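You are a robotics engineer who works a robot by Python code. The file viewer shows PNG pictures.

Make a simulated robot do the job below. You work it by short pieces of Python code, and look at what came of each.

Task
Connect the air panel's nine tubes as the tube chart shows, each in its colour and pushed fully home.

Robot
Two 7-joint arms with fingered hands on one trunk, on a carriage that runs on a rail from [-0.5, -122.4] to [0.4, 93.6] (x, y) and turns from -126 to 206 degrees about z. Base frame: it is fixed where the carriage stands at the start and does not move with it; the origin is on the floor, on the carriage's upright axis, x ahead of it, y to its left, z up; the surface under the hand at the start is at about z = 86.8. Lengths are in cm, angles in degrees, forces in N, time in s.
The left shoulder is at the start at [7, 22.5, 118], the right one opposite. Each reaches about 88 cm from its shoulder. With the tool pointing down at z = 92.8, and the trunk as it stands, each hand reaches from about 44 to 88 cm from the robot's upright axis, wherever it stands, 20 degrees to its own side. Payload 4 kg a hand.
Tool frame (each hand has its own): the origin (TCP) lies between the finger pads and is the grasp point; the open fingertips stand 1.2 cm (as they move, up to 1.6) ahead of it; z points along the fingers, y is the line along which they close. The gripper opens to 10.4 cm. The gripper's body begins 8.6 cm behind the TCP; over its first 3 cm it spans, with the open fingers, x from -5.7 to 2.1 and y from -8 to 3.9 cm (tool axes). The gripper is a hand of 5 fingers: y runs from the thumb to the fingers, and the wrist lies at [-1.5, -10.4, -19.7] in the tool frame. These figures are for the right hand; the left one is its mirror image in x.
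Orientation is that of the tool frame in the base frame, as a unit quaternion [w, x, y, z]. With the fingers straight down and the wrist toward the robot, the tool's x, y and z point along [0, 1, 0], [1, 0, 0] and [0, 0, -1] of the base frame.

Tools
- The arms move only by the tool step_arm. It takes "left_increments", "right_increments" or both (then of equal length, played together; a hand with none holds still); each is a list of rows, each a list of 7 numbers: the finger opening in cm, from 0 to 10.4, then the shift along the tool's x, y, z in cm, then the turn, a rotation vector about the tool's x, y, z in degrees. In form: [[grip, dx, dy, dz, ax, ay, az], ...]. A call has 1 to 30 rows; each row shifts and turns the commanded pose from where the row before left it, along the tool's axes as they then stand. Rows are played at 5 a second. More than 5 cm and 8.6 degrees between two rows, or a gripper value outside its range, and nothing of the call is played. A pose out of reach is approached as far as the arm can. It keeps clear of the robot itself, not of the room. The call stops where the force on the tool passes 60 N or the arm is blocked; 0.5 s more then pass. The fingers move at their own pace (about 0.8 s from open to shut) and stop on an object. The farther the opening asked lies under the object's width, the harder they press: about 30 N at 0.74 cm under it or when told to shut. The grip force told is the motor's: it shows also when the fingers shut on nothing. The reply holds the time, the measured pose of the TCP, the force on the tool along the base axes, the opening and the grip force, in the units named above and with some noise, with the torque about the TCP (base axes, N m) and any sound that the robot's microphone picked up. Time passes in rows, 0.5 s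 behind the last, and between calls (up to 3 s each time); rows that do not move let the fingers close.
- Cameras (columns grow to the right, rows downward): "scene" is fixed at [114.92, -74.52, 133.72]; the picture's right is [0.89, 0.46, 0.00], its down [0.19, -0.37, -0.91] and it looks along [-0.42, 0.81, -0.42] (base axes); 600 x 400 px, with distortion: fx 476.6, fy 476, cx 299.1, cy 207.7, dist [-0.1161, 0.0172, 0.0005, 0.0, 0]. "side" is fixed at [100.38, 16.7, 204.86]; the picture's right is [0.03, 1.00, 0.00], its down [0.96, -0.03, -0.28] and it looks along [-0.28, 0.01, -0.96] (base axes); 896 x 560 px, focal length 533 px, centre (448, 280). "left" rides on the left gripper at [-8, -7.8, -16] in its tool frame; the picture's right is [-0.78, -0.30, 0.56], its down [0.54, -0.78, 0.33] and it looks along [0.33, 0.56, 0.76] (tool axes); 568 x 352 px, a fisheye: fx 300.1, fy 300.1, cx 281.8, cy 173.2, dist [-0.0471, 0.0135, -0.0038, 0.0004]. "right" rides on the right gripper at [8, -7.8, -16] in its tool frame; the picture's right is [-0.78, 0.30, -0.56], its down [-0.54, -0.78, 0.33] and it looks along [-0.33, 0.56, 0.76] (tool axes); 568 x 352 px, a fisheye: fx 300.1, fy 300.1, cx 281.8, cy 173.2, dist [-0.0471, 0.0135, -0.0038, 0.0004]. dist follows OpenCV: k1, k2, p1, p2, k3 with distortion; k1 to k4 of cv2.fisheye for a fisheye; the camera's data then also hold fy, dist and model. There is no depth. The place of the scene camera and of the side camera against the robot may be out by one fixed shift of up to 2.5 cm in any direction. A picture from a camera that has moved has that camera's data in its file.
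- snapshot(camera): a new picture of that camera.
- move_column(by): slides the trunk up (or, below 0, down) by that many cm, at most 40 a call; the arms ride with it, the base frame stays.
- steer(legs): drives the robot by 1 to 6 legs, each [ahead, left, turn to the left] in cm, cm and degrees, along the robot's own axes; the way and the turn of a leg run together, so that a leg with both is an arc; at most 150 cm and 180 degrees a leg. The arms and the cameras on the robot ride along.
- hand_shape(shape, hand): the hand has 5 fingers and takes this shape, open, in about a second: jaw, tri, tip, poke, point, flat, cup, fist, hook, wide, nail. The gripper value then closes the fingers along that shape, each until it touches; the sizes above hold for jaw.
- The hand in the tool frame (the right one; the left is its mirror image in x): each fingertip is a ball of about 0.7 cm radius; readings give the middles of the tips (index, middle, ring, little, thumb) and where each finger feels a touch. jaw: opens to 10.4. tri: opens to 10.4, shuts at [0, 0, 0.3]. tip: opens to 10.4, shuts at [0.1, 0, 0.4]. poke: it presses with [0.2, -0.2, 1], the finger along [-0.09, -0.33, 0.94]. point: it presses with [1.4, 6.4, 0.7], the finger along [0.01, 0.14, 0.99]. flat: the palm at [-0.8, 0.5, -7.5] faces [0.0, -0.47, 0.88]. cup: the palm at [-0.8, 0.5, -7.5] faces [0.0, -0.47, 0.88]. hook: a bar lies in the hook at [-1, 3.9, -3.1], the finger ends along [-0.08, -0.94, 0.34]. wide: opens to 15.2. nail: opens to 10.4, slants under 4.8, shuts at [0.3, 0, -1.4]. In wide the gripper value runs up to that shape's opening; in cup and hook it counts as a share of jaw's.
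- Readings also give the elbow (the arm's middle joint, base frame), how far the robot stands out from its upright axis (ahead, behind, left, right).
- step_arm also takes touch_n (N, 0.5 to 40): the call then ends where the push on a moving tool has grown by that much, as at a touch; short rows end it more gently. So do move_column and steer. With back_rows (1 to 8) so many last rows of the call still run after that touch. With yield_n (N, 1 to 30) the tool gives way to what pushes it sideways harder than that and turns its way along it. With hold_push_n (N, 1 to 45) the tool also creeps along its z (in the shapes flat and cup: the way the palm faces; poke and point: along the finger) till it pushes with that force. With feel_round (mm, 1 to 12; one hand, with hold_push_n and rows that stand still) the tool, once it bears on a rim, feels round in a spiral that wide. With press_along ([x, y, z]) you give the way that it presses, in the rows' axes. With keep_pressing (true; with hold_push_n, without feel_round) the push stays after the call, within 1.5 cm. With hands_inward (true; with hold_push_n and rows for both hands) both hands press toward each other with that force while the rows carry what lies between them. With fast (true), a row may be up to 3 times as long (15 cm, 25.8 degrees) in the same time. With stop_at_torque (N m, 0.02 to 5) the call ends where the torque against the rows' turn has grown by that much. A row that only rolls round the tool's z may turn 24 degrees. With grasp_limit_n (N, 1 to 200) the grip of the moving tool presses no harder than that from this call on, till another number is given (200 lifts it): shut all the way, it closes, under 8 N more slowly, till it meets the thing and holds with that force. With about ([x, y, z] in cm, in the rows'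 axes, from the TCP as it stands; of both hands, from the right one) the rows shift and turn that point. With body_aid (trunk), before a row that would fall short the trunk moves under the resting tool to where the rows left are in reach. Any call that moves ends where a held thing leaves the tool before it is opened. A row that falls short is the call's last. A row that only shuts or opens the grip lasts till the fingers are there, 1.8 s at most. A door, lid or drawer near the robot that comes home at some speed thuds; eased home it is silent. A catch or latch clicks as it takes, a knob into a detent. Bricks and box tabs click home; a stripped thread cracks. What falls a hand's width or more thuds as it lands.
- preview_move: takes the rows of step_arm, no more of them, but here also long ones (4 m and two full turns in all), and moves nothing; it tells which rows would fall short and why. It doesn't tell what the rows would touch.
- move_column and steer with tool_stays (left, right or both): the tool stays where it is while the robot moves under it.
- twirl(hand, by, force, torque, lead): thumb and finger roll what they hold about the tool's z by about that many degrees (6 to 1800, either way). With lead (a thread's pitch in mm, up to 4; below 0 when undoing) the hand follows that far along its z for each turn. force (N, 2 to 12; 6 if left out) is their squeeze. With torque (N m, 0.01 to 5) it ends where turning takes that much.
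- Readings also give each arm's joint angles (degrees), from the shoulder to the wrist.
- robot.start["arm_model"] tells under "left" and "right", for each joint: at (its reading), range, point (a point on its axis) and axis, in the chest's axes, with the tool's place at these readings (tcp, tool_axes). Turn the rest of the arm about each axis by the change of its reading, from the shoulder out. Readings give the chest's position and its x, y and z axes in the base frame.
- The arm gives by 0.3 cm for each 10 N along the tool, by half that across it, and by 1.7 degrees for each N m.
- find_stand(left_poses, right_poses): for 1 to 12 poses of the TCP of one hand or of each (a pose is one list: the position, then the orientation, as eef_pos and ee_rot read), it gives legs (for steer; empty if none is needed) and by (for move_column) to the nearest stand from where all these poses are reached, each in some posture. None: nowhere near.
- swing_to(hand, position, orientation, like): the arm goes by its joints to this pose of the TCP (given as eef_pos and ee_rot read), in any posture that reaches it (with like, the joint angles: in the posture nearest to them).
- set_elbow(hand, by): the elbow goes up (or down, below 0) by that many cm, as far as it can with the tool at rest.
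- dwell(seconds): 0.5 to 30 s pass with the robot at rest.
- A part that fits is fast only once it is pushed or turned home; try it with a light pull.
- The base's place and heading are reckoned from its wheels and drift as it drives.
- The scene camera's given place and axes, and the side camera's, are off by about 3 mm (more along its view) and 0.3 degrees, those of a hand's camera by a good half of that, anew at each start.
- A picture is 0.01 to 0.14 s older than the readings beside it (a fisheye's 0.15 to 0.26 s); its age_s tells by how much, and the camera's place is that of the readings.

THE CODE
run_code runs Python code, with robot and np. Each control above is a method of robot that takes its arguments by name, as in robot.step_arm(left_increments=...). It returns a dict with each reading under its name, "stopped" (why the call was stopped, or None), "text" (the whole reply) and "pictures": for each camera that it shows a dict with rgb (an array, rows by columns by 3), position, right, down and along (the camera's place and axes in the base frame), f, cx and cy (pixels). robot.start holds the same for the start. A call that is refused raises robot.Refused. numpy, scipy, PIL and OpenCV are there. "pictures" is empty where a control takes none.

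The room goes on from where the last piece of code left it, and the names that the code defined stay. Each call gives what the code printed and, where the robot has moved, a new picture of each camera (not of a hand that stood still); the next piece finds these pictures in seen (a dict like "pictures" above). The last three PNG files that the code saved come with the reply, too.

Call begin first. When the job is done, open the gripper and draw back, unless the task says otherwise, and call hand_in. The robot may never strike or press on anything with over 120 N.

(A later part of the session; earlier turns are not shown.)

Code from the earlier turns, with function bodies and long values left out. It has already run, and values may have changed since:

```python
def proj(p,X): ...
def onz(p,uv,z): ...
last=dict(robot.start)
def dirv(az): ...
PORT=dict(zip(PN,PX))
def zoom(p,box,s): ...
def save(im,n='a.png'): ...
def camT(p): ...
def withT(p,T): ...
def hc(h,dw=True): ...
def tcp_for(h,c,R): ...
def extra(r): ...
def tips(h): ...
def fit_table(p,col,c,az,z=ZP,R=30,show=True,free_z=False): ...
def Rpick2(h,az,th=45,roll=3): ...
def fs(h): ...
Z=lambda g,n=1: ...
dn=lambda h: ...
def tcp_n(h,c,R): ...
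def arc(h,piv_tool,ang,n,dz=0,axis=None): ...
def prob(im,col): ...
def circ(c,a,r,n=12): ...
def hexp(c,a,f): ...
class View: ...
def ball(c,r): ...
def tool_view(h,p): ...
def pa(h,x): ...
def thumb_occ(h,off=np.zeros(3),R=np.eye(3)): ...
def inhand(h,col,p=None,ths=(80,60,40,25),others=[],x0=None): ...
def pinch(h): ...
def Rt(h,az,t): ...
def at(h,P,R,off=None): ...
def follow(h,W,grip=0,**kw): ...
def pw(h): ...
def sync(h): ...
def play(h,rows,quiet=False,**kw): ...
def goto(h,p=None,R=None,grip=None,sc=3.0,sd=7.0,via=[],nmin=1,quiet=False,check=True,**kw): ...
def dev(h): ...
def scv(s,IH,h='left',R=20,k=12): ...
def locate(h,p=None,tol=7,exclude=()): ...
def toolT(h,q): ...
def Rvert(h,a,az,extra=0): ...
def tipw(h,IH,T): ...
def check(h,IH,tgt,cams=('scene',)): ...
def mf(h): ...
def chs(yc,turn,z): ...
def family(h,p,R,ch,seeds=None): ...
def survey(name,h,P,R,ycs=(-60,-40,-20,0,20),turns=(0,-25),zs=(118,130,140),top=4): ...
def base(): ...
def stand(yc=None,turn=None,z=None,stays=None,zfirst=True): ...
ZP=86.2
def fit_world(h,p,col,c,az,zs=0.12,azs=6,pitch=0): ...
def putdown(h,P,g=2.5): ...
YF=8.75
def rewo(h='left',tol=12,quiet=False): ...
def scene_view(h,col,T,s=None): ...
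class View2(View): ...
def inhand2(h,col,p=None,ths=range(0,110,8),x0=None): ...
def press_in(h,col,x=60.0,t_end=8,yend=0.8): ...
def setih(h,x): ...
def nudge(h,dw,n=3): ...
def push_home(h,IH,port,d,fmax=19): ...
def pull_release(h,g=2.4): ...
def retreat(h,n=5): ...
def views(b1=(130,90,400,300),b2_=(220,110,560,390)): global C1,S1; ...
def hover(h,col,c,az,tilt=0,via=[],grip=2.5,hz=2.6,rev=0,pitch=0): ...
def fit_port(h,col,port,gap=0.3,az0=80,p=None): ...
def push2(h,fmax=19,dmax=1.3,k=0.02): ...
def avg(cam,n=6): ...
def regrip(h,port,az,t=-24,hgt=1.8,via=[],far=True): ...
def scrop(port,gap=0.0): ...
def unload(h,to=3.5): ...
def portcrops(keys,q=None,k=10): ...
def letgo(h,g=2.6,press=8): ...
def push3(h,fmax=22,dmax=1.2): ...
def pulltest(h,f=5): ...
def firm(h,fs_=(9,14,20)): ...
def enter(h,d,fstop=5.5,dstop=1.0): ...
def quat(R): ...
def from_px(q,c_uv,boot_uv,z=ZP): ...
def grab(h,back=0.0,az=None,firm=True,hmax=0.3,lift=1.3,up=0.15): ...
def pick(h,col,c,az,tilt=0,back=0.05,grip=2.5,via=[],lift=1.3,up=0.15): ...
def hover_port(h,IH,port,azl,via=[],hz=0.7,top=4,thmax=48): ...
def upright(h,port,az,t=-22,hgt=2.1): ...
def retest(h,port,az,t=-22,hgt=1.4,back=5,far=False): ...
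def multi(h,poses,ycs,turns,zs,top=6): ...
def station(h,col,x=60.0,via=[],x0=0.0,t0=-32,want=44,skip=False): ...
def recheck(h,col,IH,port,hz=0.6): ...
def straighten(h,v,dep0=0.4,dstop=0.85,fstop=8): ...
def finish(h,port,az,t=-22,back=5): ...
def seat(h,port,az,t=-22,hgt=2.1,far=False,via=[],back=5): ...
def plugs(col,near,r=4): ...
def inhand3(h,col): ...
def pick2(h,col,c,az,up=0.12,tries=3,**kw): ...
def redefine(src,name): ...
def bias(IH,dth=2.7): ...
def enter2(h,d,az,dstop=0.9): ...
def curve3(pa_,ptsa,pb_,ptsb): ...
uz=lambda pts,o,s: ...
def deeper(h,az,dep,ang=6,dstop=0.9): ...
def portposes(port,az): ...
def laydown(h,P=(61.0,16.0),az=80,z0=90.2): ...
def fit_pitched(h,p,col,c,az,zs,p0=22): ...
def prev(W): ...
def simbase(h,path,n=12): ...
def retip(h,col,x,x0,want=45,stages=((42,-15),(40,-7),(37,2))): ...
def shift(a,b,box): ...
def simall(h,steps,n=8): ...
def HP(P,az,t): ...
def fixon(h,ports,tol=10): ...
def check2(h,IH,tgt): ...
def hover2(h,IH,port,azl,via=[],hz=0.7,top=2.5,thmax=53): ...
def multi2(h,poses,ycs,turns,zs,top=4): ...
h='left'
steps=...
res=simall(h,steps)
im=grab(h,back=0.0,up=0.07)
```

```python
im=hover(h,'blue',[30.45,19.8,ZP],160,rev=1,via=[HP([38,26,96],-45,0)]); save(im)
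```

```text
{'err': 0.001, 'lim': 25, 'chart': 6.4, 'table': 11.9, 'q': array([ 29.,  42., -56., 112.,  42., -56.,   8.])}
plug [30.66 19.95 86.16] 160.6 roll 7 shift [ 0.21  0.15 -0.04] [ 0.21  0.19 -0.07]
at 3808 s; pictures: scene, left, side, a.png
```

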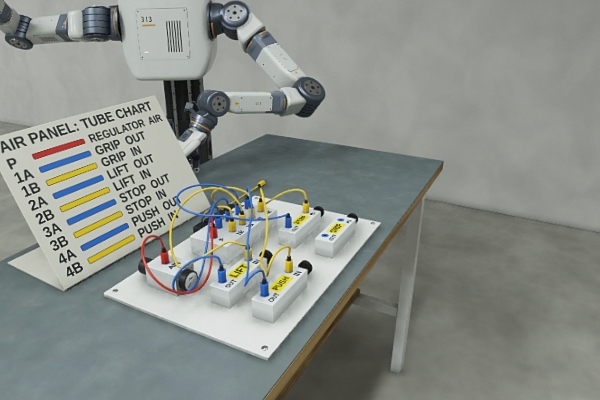

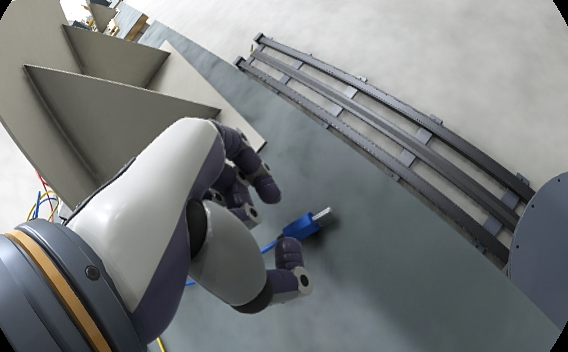

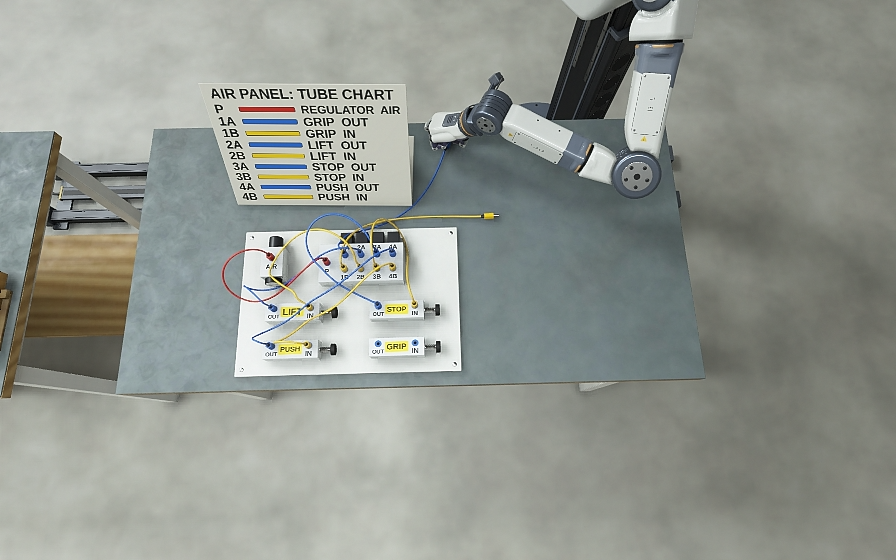

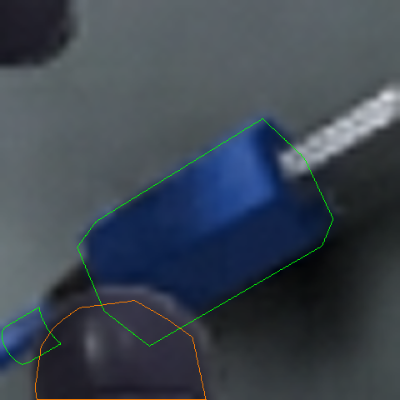

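```python
im=grab(h,back=0.0,up=0.07); save(im)
if last[h+'_grip_width']>0.4:
    goto(h,*HP([44.2,28.8,88.0],-80,0),via=[HP([34,23.5,88.0],-38,0),HP([39,27,88.0],-60,0)],sc=1.2,sd=4)
    print(mf(h),last[h+'_grip_width'])
    putdown(h,[44.2,28.8,ZP+0.12]); 
    goto(h,*HP([46,29.3,94],-70,0),sc=1.5)
    steps=[HP([56,29,104],-20,0),(35,-42,127),HP([62,30,104],10,0),(15,-25,127),HP([62,30,104],55,0),(-10,-10,126),HP([50,29,98],90,0),HP([44.2,28.8,ZP],100,0),HP([53,26,90.3],95,-15),HP([59.4,YF+4,91.8],90,-32),HP([59.4,YF+1.2,89.6],90,-32),HP([59.4,YF+1.2,89.6],90,0)]
    for s_,o in zip(steps,simall(h,steps)): print(s_ if len(s_)==3 else s_[0].round(),o)
```

```text
pressed [30.6  20.01 86.34] [[-0.56, 1.48, -0.73], None, None, None, None]
shut up 0.01 1.06 [[-0.39, 0.92, -1.29], None, None, None, [-0.29, -0.94, -1.38]]
 w [0.77, 0.64, 0.61] [[-0.26, 0.42, -1.27], None, None, None, [-0.36, -0.85, -1.37]]
[0.15 0.32 0.02] 0.61
down at [44.41 29.05 86.42]
[ 56.  29. 103.] e0.00 l41 c14.5 t21.1 q[ 43  77 -43 103 100 -60 -32]
(35, -42, 127) e0.00 l36 c23.1 t28.7 q[ 42  78 -43 108 107 -66 -47]
[ 62.  30. 103.] e0.00 l37 c23.8 t29.1 q[ 41  82 -44 107  95 -54 -19]
(15, -25, 127) e0.00 l37 c24.4 t28.9 q[ 43  77 -42  96 107 -65 -46]
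[ 62.  30. 103.] e0.00 l30 c24.2 t29.5 q[ 40  85 -46 114  71 -52  23]
(-10, -10, 126) e0.00 l32 c16.9 t28.8 q[ 45  79 -42  86  98 -58 -26]
[50. 29. 97.] e0.00 l23 c11.6 t23.9 q[ 32 102 -58 121  52 -36  56]
[44. 29. 85.] e0.00 l22 c6.7 t12.1 q[ 30  95 -78 121  11 -39  98]
[53. 26. 89.] e0.00 l24 c6.9 t12.5 q[ 35  90 -68 109  47 -23  67]
[59. 12. 91.] e0.00 l35 c11.5 t13.9 q[ 41  73 -66 102  65 -23  55]
[59.  9. 89.] e0.00 l42 c9.1 t11.7 q[ 39  69 -65 101  55 -25  62]
[59. 10. 89.] e0.00 l36 c5.7 t12.5 q[ 46  60 -67 108  32 -63  66]
at 3832 s; pictures: scene, left, side, a.png
```

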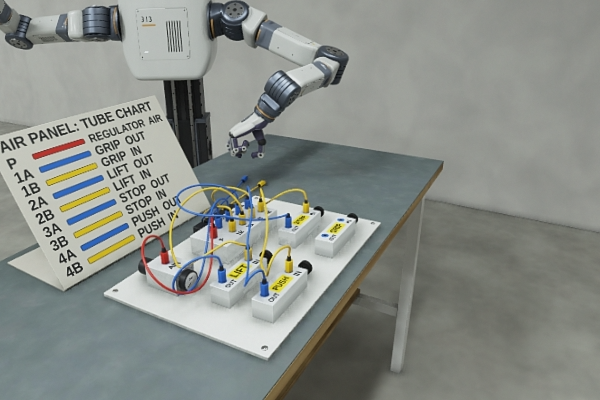

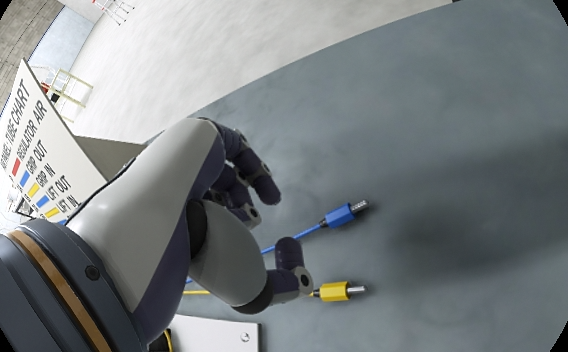

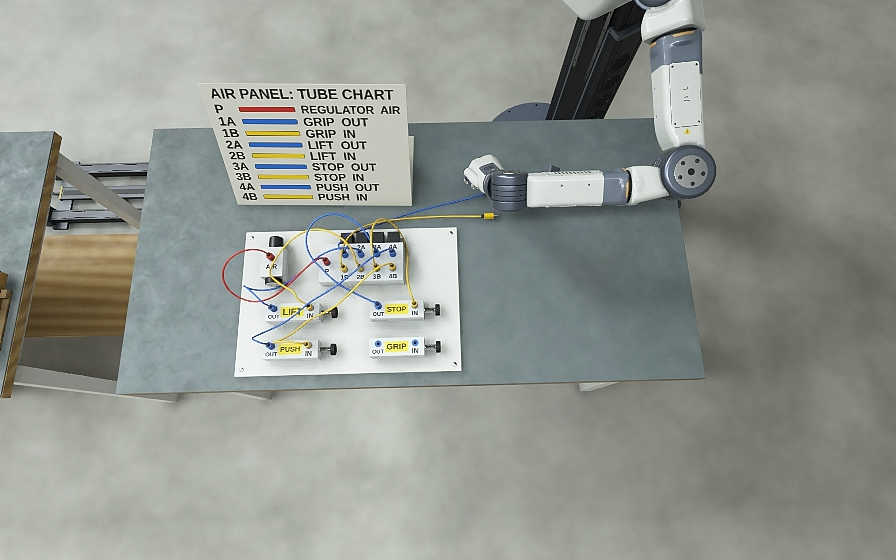

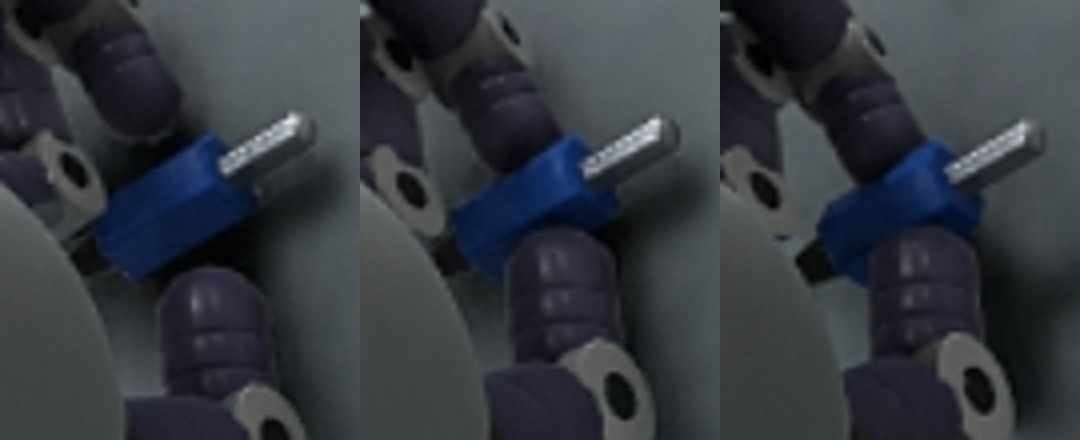

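```python
for s_ in steps[:6]:
    if len(s_)==3: stand(*s_,stays='left')
    else: goto(h,*s_,grip=2.5)
    print(last['left_joint angles'])
S1=avg('side',3); pb=plugs('blue',[44.3,29]); py=plugs('yellow',[50.2,29.2])
save(zoom(S1,(290,150,520,330),5))
```

```text
[41.4, 77.5, -42.0, 103.6, 99.1, -59.3, -31.7]
stand [  0.59  34.94 -41.9 ] [  0.12  34.83 127.31] clear (22.7, 28.7) (37.8, 46.8) elbow [47.82, 66.52, 121.71]
[40.7, 77.1, -41.7, 107.9, 106.6, -65.7, -46.8]
[38.6, 82.5, -42.1, 107.8, 94.7, -53.0, -18.9]
stand [ -0.07  15.46 -24.9 ] [  0.08  15.27 127.35] clear (24.7, 28.7) (31.5, 42.8) elbow [36.28, 59.53, 121.3]
[39.4, 77.0, -38.2, 96.8, 105.5, -65.4, -44.9]
[35.5, 84.2, -40.7, 114.3, 69.9, -52.4, 23.3]
stand [ -0.37 -10.21  -9.9 ] [ -0.   -10.01 126.  ] clear (16.7, 27.5) (25.4, 38.5) elbow [23.06, 41.89, 120.51]
[39.0, 77.1, -33.9, 85.0, 95.0, -61.0, -26.1]
{'col': 'blue', 'c': array([44.27, 30.06, 86.25]), 'az': 106, 'q': np.float64(1.4), 'A': 60}
{'col': 'yellow', 'c': array([50.46, 29.16, 86.25]), 'az': 94, 'q': np.float64(1.0), 'A': 58}
at 3863 s; pictures: scene, right, left, side, a.png
```

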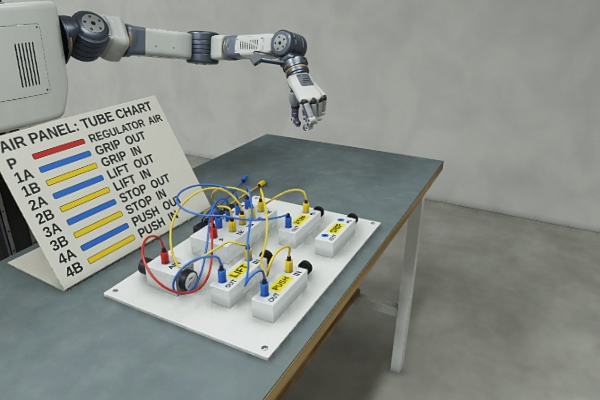

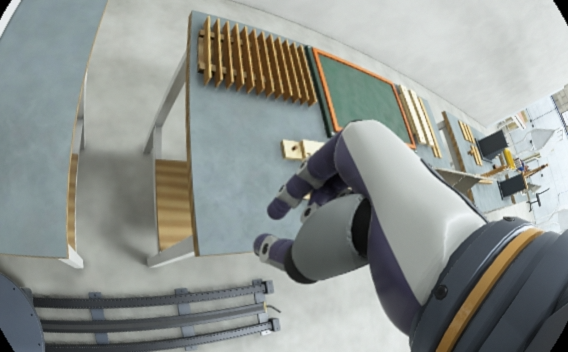

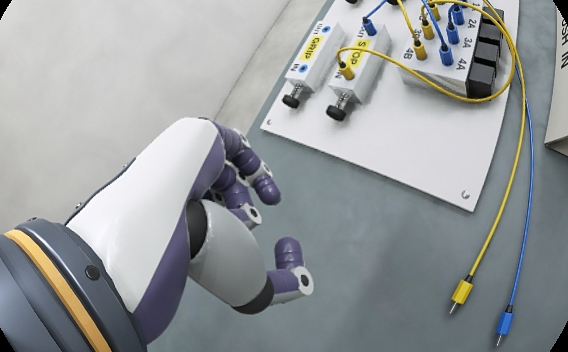

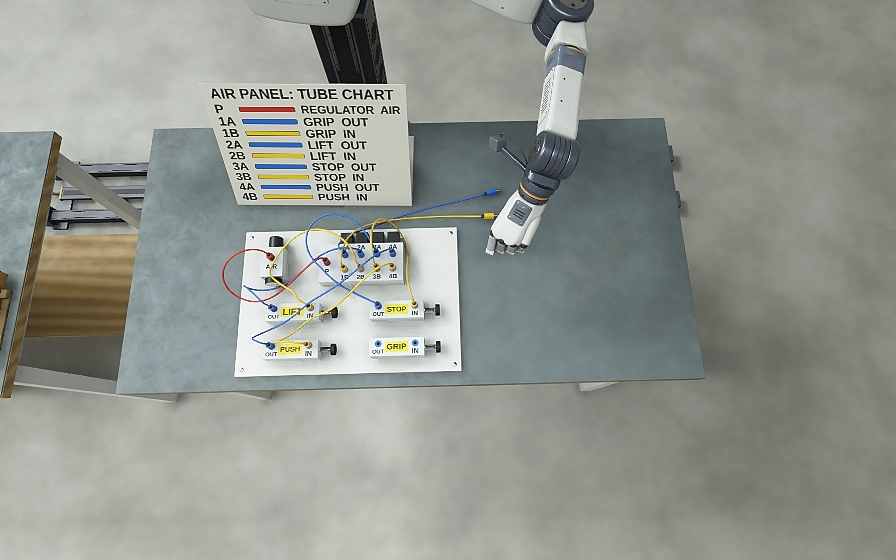

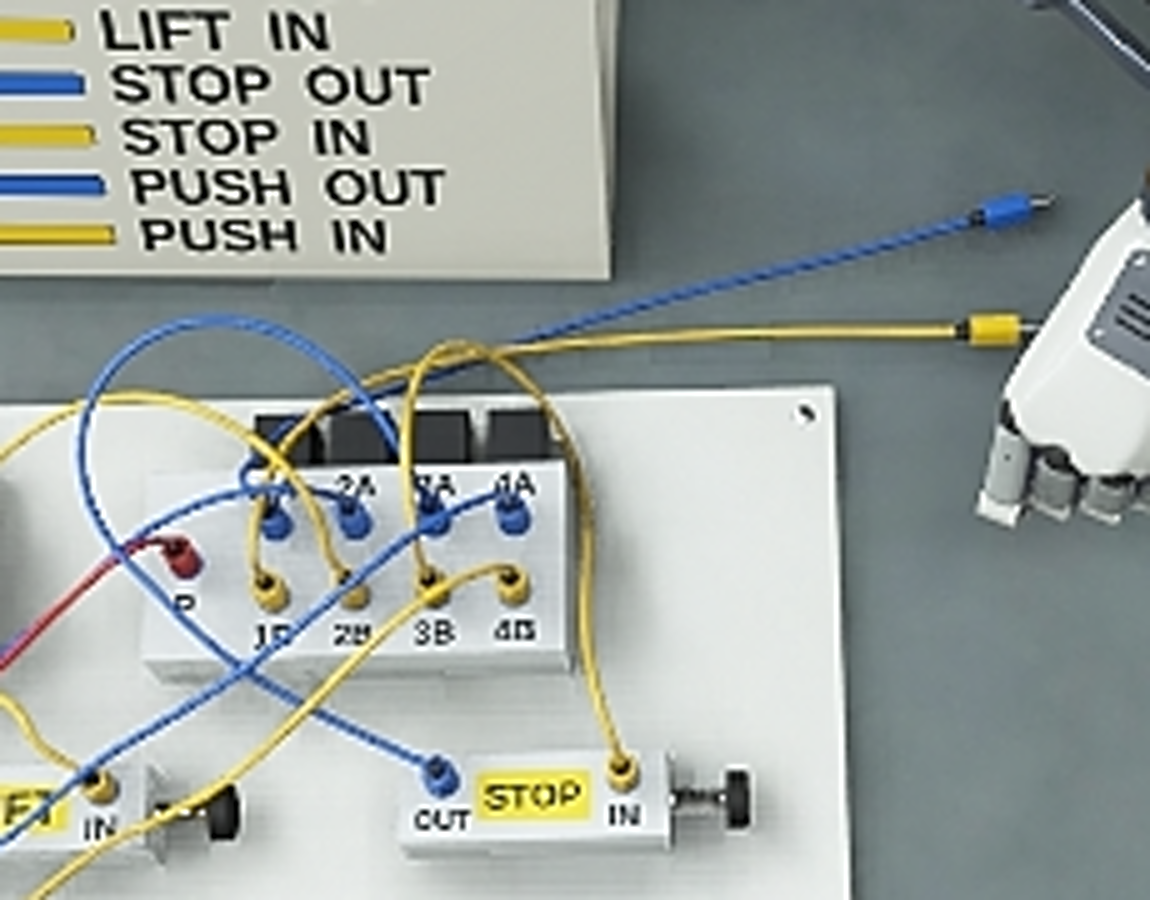

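```python
steps=[(-13,-8,126),HP([50,30,98],90,0),HP([44.3,30,ZP],105,0),HP([53,26,90.3],95,-15),HP([59.4,YF+4,91.8],90,-32),HP([59.4,YF+1.2,89.6],90,-32),HP([59.4,YF+1.2,89.6],90,0),HP([60.4,13,95.5],90,-25),HP([58,10,112],70,-35),(0,-30,126),HP([68,8,110],60,-40),(15,-52,124),HP(PORT['GO']+[0,0,6.5]+dirv(60)*4.2+dirv(150),60,-42),HP(PORT['GO']+[0,0,1.8],60,-45),HP(PORT['GO']+[0,0,1.2],60,-24),HP(PORT['GI']+[0,0,1.8],60,-45),HP(PORT['GI']+[0,0,1.2],60,-24)]
for s_,o in zip(steps,simall(h,steps)): print(s_ if len(s_)==3 else s_[0].round(),o)
```

```text
(-13, -8, 126) e0.00 l51 c15.9 t26.5 q[ 42  74 -34  80  95 -64 -31]
[50. 30. 97.] e0.00 l29 c12.4 t23.9 q[ 22 103 -50 115  60 -30  48]
[44. 30. 85.] e0.00 l26 c7.4 t12.1 q[ 24  95 -71 117  14 -37  97]
[53. 26. 89.] e0.00 l28 c7.6 t12.5 q[ 29  89 -61 105  59 -22  54]
[59. 12. 91.] e0.00 l40 c11.5 t13.9 q[ 36  72 -58  99  76 -26  41]
[59.  9. 89.] e0.00 l45 c9.1 t11.7 q[ 35  67 -58  98  66 -26  49]
[59. 10. 89.] e0.00 l38 c5.0 t12.5 q[ 42  60 -60 106  33 -62  60]
[60. 13. 94.] e0.00 l38 c6.0 t16.1 q[ 40  72 -54 102  67 -37  47]
[ 58.   9. 111.] e0.00 l41 c13.7 t20.8 q[ 53  73 -45 100 106 -58  17]
(0, -30, 126) e0.00 l23 c14.1 t28.8 q[ 44 106 -51 121 109 -30  32]
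[ 68.   7. 109.] e0.00 l26 c13.2 t30.0 q[ 48  82 -48  91 119 -49   8]
(15, -52, 124) e0.00 l32 c13.1 t30.4 q[ 43 107 -57 105 132 -28  14]
[82.  7. 96.] e0.00 l20 c12.8 t16.4 q[ 47  77 -62  57 144 -42 -17]
[81.  2. 91.] e0.00 l17 c12.1 t11.0 q[ 44  70 -61  54 147 -39 -21]
[81.  3. 90.] e0.00 l20 c12.2 t11.6 q[ 59  74 -78  66 111 -29   7]
[81. 10. 91.] e0.00 l4 c12.6 t11.0 q[ 35  77 -59  53 160 -44 -32]
[81. 11. 90.] e0.00 l7 c12.9 t11.6 q[ 46  82 -69  68 126 -30  -9]
at 3863 s; pictures: none, as the robot has not moved
```

```python
pre=steps[:9]
for st in [(0,-30,126),(10,-35,124),(20,-40,122),(25,-50,120),(25,-60,118),(16,-55,118),(32,-62,118),(30,-45,120),(10,-25,122)]:
    mid=((st[0]-13)/2,(st[1]-8)/2,126)
    ss=pre+[HP([66,8,112],60,-40),mid,HP([72,8,108],60,-40),st]+steps[12:]
    o=simall(h,ss,n=5); print(st,[x.split(' q')[0] for x in o[10:13]]); print('    ',o[14],'|',o[15],'|',o[16])
```

```text
(0, -30, 126) ['e0.00 l44 c10.6 t24.8', 'e0.00 l48 c9.8 t24.0', 'e0.00 l49 c10.4 t24.2']
     e0.00 l13 c4.4 t11.0 q[ 60  37 -40  15 114 -66 -33] | e0.00 l24 c5.0 t11.9 q[ 54  48 -51  47  98 -49 -13] | e0.23 l6 c5.6 t11.3 q[ 61  41 -39   8 115 -72 -41]
(10, -35, 124) ['e0.00 l45 c11.1 t24.7', 'e0.00 l53 c12.4 t23.9', 'e0.00 l55 c13.2 t23.9']
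     e0.00 l34 c11.1 t11.0 q[ 54  42 -41  36 111 -55 -16] | e0.00 l38 c11.4 t11.9 q[ 56  48 -55  53  91 -46   2] | e0.00 l34 c12.4 t11.0 q[ 50  49 -39  36 117 -60 -22]
(20, -40, 122) ['e0.00 l46 c11.6 t24.7', 'e0.00 l54 c15.0 t23.8', 'e0.00 l56 c16.1 t22.6']
     e0.00 l39 c17.4 t11.0 q[ 55  42 -43  41 106 -49  -6] | e0.00 l42 c17.6 t11.9 q[ 60  46 -58  53  84 -45  13] | e0.00 l44 c18.5 t11.0 q[ 49  51 -41  46 113 -52 -10]
(25, -50, 120) ['e0.00 l46 c11.7 t24.8', 'e0.00 l50 c15.6 t24.7', 'e0.00 l52 c16.4 t23.9']
     e0.00 l49 c19.2 t11.0 q[ 49  55 -42  51 108 -44   3] | e0.00 l51 c19.3 t11.9 q[ 57  57 -56  60  83 -44  22] | e0.00 l44 c19.6 t11.0 q[ 40  65 -40  57 120 -44  -4]
(25, -60, 118) ['e0.00 l44 c11.6 t25.0', 'e0.00 l47 c14.5 t27.0', 'e0.00 l43 c14.4 t25.2']
     e0.00 l32 c15.8 t11.0 q[ 39  76 -49  62 132 -35  -1] | e0.00 l39 c15.8 t11.9 q[ 53  77 -61  70  93 -38  25] | e0.00 l7 c15.9 t11.0 q[ 32  86 -54  64 157 -35 -20]
(16, -55, 118) ['e0.00 l45 c11.3 t25.0', 'e0.00 l46 c12.6 t26.9', 'e0.00 l25 c10.4 t25.2']
     e0.00 l24 c10.0 t11.0 q[ 37  78 -50  62 140 -39 -10] | e0.00 l30 c10.0 t11.9 q[ 49  80 -60  72 102 -37  15] | e0.00 l4 c10.1 t11.0 q[ 22  86 -45  61 160 -43 -26]
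(32, -62, 118) ['e0.00 l43 c11.9 t24.9', 'e0.00 l46 c16.4 t26.4', 'e0.00 l50 c16.9 t25.2']
     e0.00 l48 c21.2 t11.0 q[ 43  68 -44  57 116 -37   8] | e0.00 l54 c21.0 t11.9 q[ 55  69 -58  64  85 -41  29] | e0.00 l26 c21.3 t11.0 q[ 30  80 -44  63 138 -34  -5]
(30, -45, 120) ['e0.00 l47 c12.0 t24.7', 'e0.00 l51 c17.7 t23.7', 'e0.00 l59 c19.2 t20.6']
     e0.00 l35 c23.2 t11.0 q[ 60  38 -44  37 100 -46   1] | e0.00 l37 c23.4 t11.9 q[ 66  41 -59  46  79 -45  19] | e0.00 l46 c24.3 t11.0 q[ 52  50 -43  48 107 -47   1]
(10, -25, 122) ['e0.00 l44 c11.2 t24.6', 'e0.00 l51 c13.0 t23.3', 'e0.00 l52 c13.9 t20.8']
     e0.01 l5 c9.7 t11.0 q[ 71  20 -43   7 107 -61 -28] | e0.09 l4 c8.7 t11.8 q[ 75  17 -54   6  95 -56 -26] | e0.08 l4 c9.4 t11.0 q[ 70  27 -41   6 107 -68 -33]
at 3863 s; pictures: none, as the robot has not moved
```

```python
ss=pre+[HP([66,8,112],60,-40),(-13,-28,124),(23,-28,124),(23,-47,121)]+steps[12:]
for s_,o in list(zip(ss,simall(h,ss,n=5)))[8:]: print(s_ if len(s_)==3 else s_[0].round(),o)
stand(-13,-8,126,stays='left')
I=pick2(h,'blue',[44.27,30.06,ZP],105,up=0.07,back=0.04,via=[HP([50,30,98],90,0)])
print(last['left_joint angles'],last['left_fingertips'][0])
```

```text
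[ 58.   9. 111.] e0.00 l41 c14.1 t21.9 q[ 53  73 -44 100 106 -58  18]
[ 66.   7. 111.] e0.00 l42 c10.1 t24.7 q[ 63  53 -45  72 109 -73   0]
(-13, -28, 124) e0.00 l24 c9.1 t24.9 q[ 36  95 -39  85 140 -58 -11]
(23, -28, 124) e0.00 l39 c10.6 t20.7 q[ 62  46 -45  91  78 -61  45]
(23, -47, 121) e0.00 l39 c20.2 t20.7 q[ 45  82 -33 105  92 -51  49]
[82.  7. 96.] e0.00 l46 c19.2 t16.4 q[ 49  56 -35  53 101 -52   4]
[81.  2. 91.] e0.00 l47 c18.2 t11.0 q[ 47  49 -34  49 102 -48   1]
[81.  3. 90.] e0.00 l49 c18.3 t11.9 q[ 54  53 -48  59  78 -47  18]
[81. 10. 91.] e0.00 l52 c18.9 t11.0 q[ 39  59 -31  54 112 -49  -5]
[81. 11. 90.] e0.00 l54 c19.7 t11.9 q[ 45  63 -44  65  87 -45  13]
stand [ -0.15 -12.81  -7.9 ] [  0.03 -12.65 126.01] clear (15.9, 26.4) (24.7, 38.1) elbow [22.68, 39.49, 119.17]
{'err': 0.001, 'lim': 20, 'chart': 7.5, 'table': 12.2, 'q': array([ 24.,  95., -71., 118.,  14., -37.,  97.])}
plug [44.38 30.23 86.27] 104.4 roll -16 shift [0.11 0.17 0.07] [0.21 0.25 0.03]
pressed [44.35 30.02 86.35] [[-0.56, 1.5, -0.66], None, None, None, None]
shut up -0.18 1.18 [[-0.45, 0.9, -1.34], None, None, None, [-0.31, -0.86, -1.47]]
 w [0.89, 0.82, 0.77] [[-0.31, 0.61, -1.16], None, None, None, [-0.28, -0.87, -1.32]]
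 inhand [ 0.16 -0.15  0.04 98.84 -1.79 18.21]
 quality cz -1.23 n -0.15 w 0.77
[26.0, 96.5, -71.4, 119.1, 16.6, -37.4, 94.5] [-0.31, 1.07, -1.41]
at 3883 s; pictures: scene, right, left, side, a.png
```

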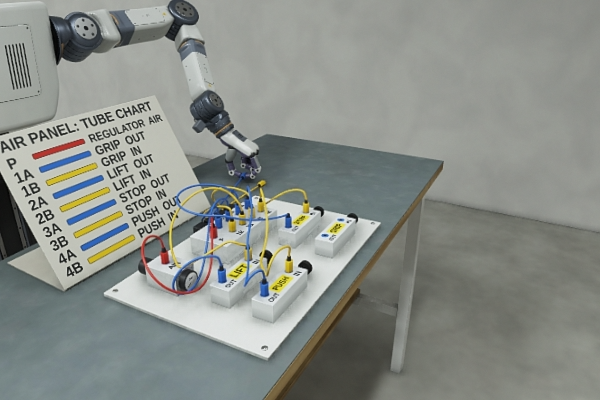

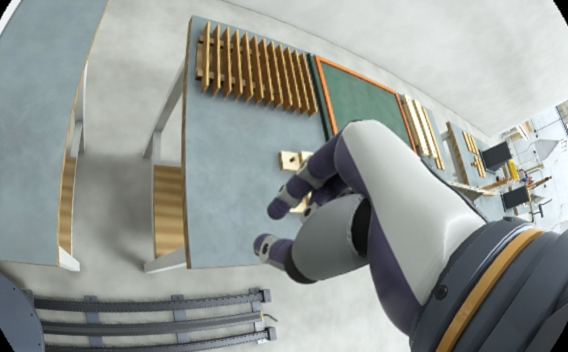

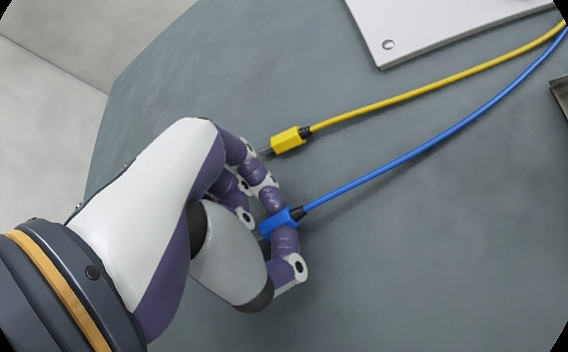

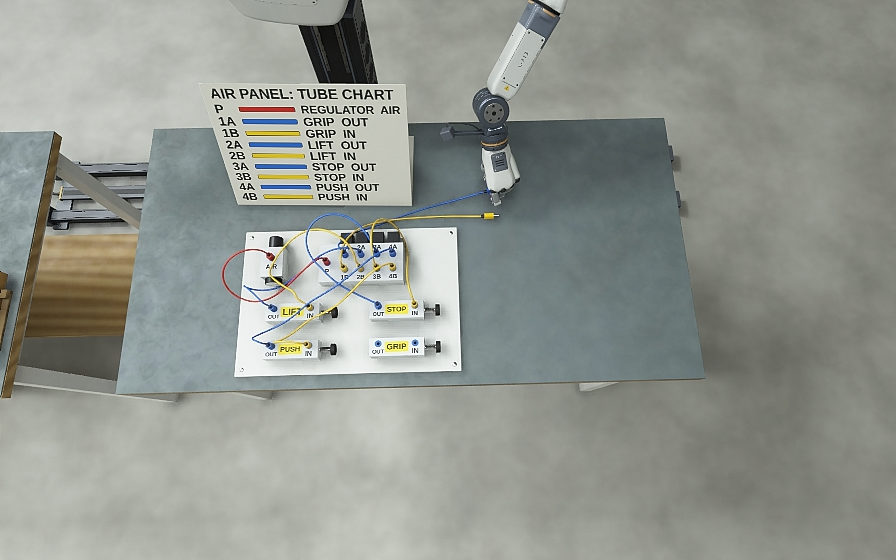

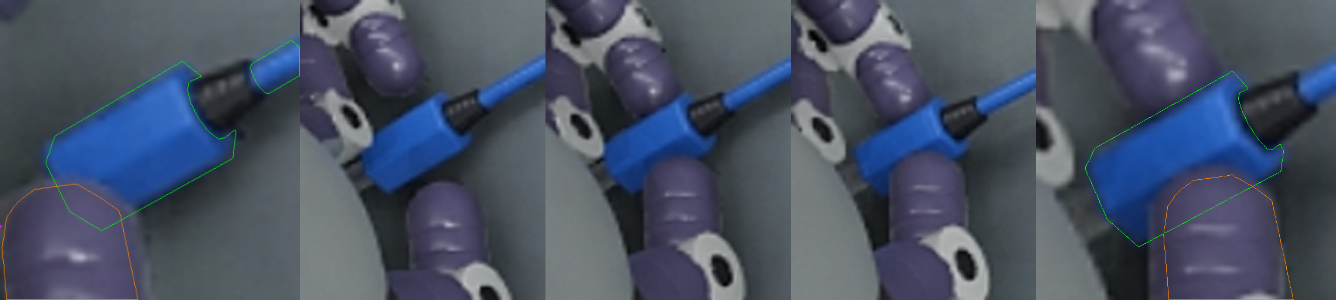

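```python
for k in range(3):
    play(h,Z(0,12),grasp_limit_n=18,quiet=True); print(last[h+'_grip_width'],last.get(h+'_touch'),last['left_fingertips'][0])
I=inhand2(h,'blue',ths=range(70,120,6)); print(I['x']); save(I['img'])
```

```text
0.77 [[-0.31, 0.57, -1.16], None, None, None, [-0.32, -0.81, -1.34]] [-0.31, 1.07, -1.41]
0.77 [[-0.35, 0.59, -1.26], None, None, None, [-0.29, -0.82, -1.31]] [-0.31, 1.07, -1.41]
0.77 [[-0.23, 0.61, -1.24], None, None, None, [-0.35, -0.8, -1.38]] [-0.31, 1.07, -1.41]
[ 0.16 -0.15  0.04 99.1  -1.89 18.16]
at 3891 s; pictures: scene, side, a.png
```

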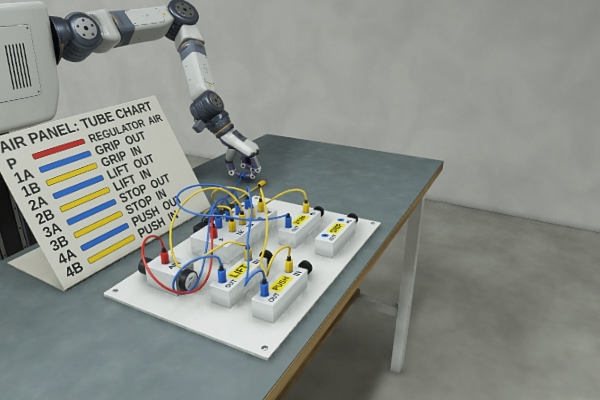

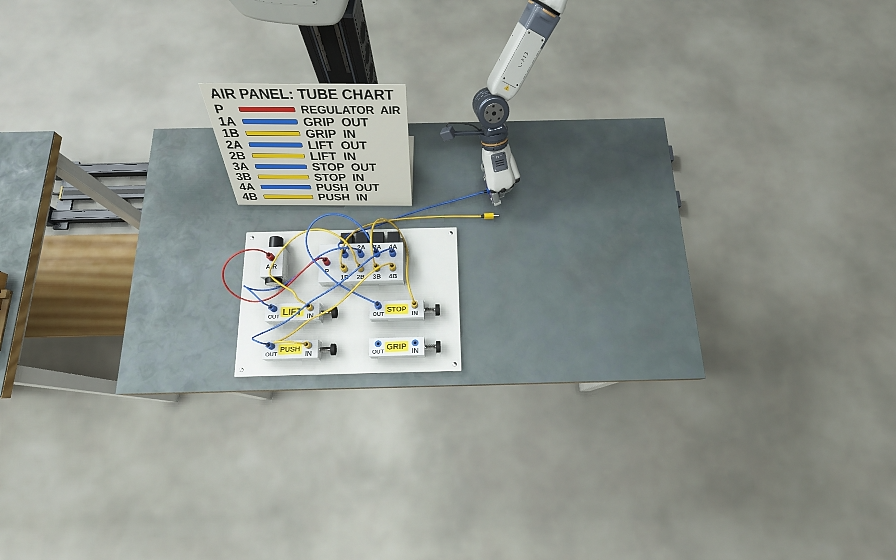

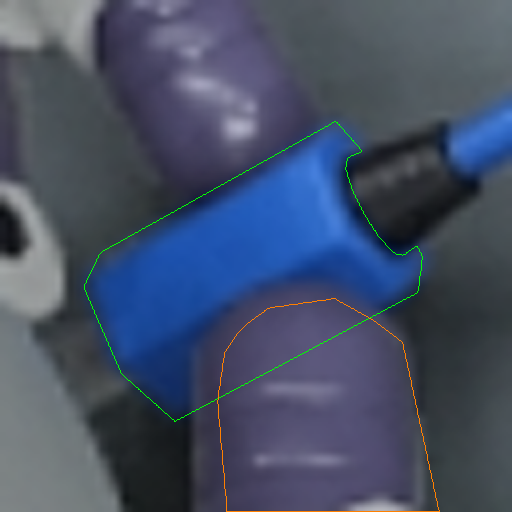

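```python
goto(h,*HP([59.4,YF+5,91.8],90,-32),via=[HP([47,29.5,90],102,-5),HP([54,26,90.5],95,-15)],sc=1.6,sd=6)
print(mf(h),last[h+'_grip_width'],last['left_joint angles'])
q=hc(h); save(zoom(q,(200,60,500,300),4))
views((140,130,380,300),(290,150,520,330))
save(zoom(q,(200,60,500,300),4),'c.png')
```

```text
[-0.24  0.39  0.14] 0.64 [33.8, 72.0, -54.9, 97.6, 78.9, -25.9, 37.4]
at 3896 s; pictures: scene, left, side, a.png, b.png, c.png
```

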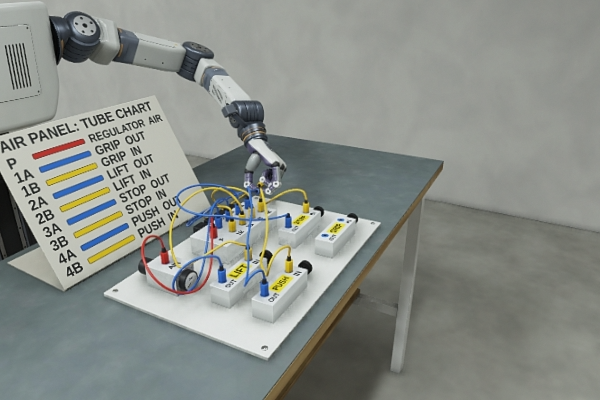

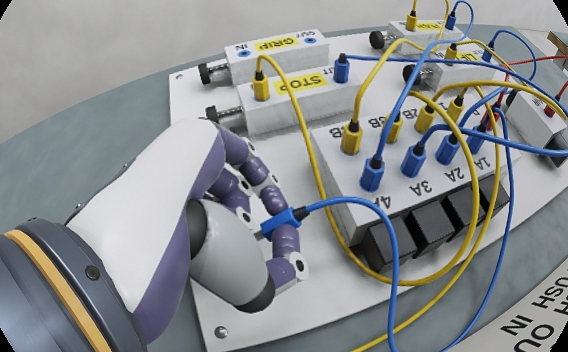

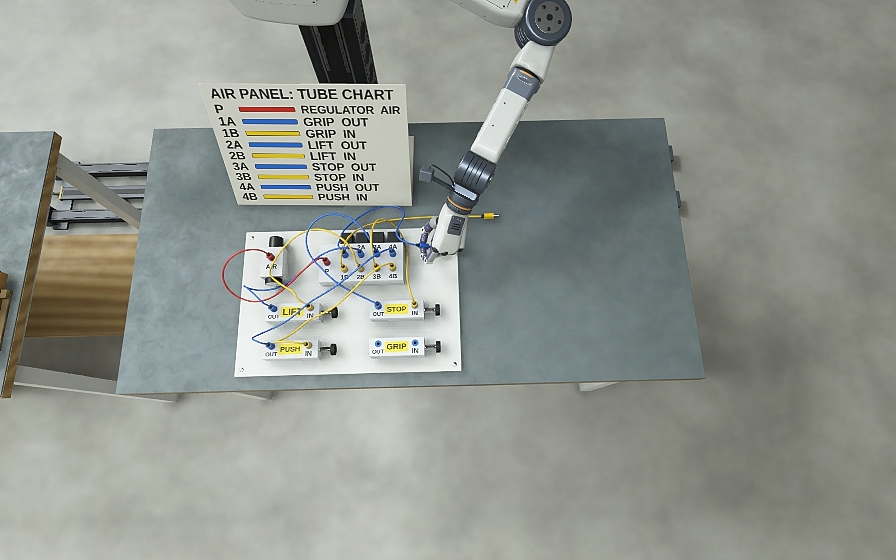

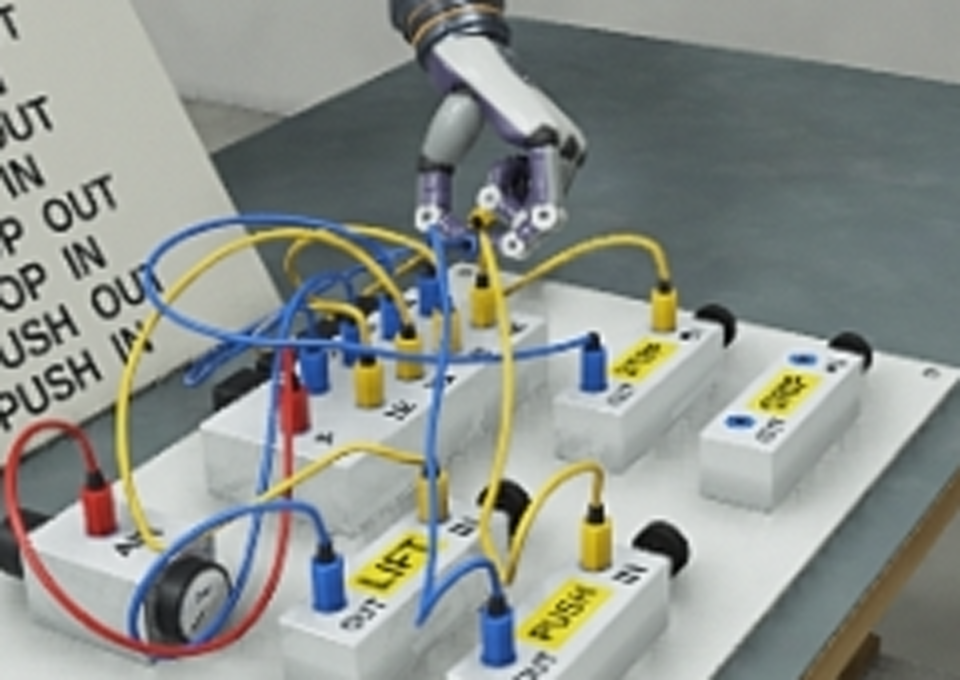

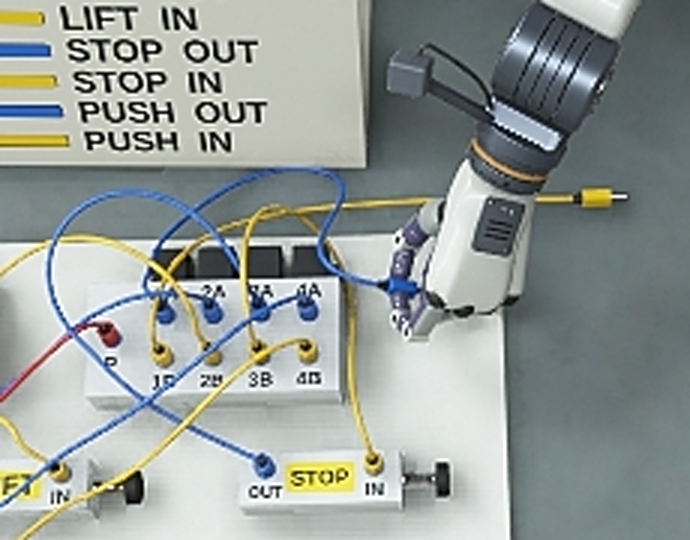

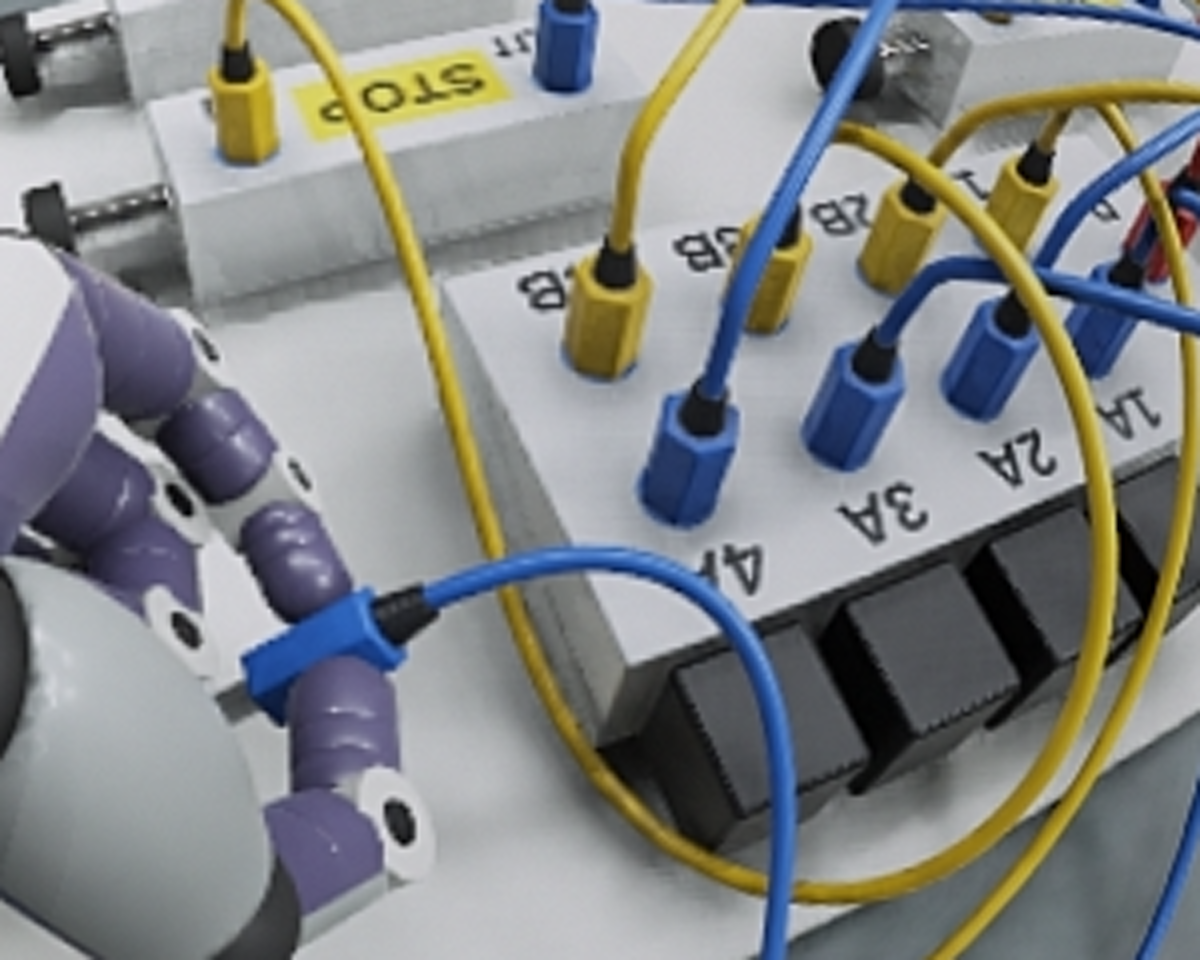

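```python
def tri_tube(q,uv,S,col,zs=np.arange(86.5,99,0.1)):
    im=S['rgb'].astype(float); out=[]
    sc=(im[...,0]+im[...,1])/2-im[...,2] if col=='yellow' else im[...,2]-im[...,0]
    from scipy.ndimage import map_coordinates
    X=np.array([onz(q,np.array([uv],float),z)[0] for z in zs]); U=proj(S,X); v=map_coordinates(sc,[U[:,1],U[:,0]],order=1)
    pk=[i for i in range(1,len(v)-1) if v[i]>=v[i-1] and v[i]>v[i+1] and v[i]>35]
    return [(X[i].round(1).tolist(),int(v[i])) for i in pk]
for uv in [(425,300),(465,450),(510,600),(560,720),(620,795),(700,860)]:
    print(uv,tri_tube(q,(200+uv[0]/4,60+uv[1]/4),S1,'yellow'))
I=inhand2(h,'blue',ths=range(70,120,6)); print(I['x'],last[h+'_grip_width'],last.get(h+'_touch'),last['left_fingertips'][0]); save(I['img'])
```

```text
(425, 300) [([65.9, 9.7, 91.2], 86)]
(465, 450) [([64.0, 9.5, 88.7], 78)]
(510, 600) [([61.0, 9.7, 87.9], 67)]
(560, 720) [([58.7, 9.5, 87.1], 45), ([55.2, 12.4, 97.8], 76)]
(620, 795) [([54.7, 11.7, 96.4], 76)]
(700, 860) [([54.0, 10.6, 94.5], 62)]
[  0.1   -0.37   0.12 105.45  -3.98  29.08] 0.63 [[-0.34, 0.64, -1.01], None, None, None, [-0.32, -0.66, -1.1]] [-0.38, 1.0, -1.3]
at 3897 s; pictures: scene, side, a.png
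```

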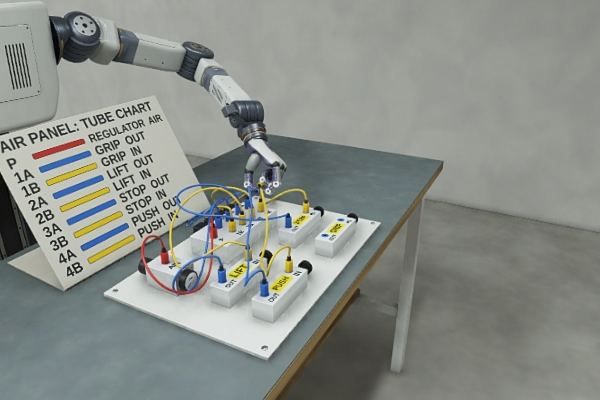

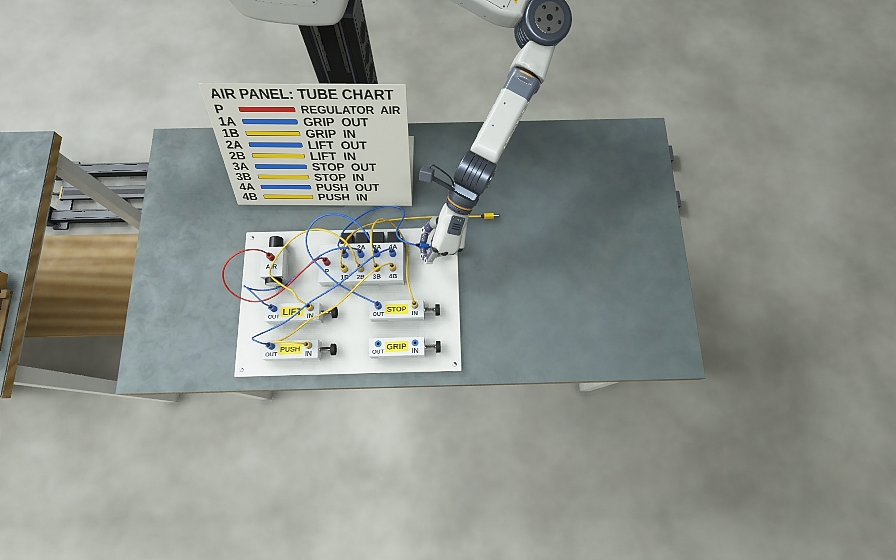

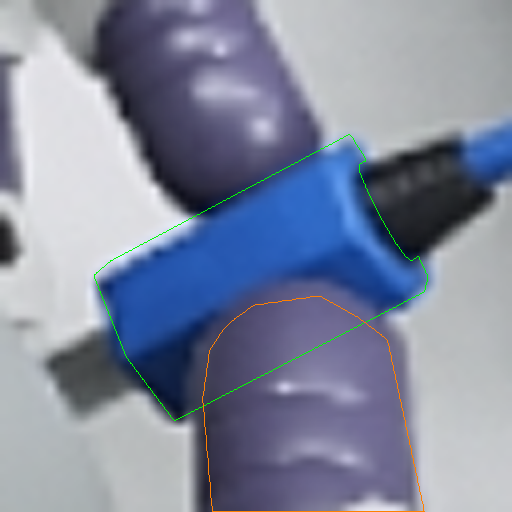

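```python
play(h,Z(0,1),grasp_limit_n=12,quiet=True)
goto(h,*HP([44.6,30.2,88.2],104,0),via=[HP([54,26,90.8],95,-15),HP([47,29.5,90],102,-5)],sc=1.6,sd=6)
putdown(h,[44.6,30.2,ZP+0.1])
im=hover(h,'blue',[44.5,30.3,ZP],104); save(im)
```

```text
down at [44.5  29.97 86.79]
{'err': 0.0, 'lim': 21, 'chart': 7.8, 'table': 12.2, 'q': array([ 23.,  95., -70., 117.,  15., -36.,  96.])}
plug [44.55 30.23 86.26] 108.1 roll -19 shift [ 0.05 -0.07  0.06] [-0.11 -0.1  -0.14]
at 3908 s; pictures: scene, left, side, a.png
```

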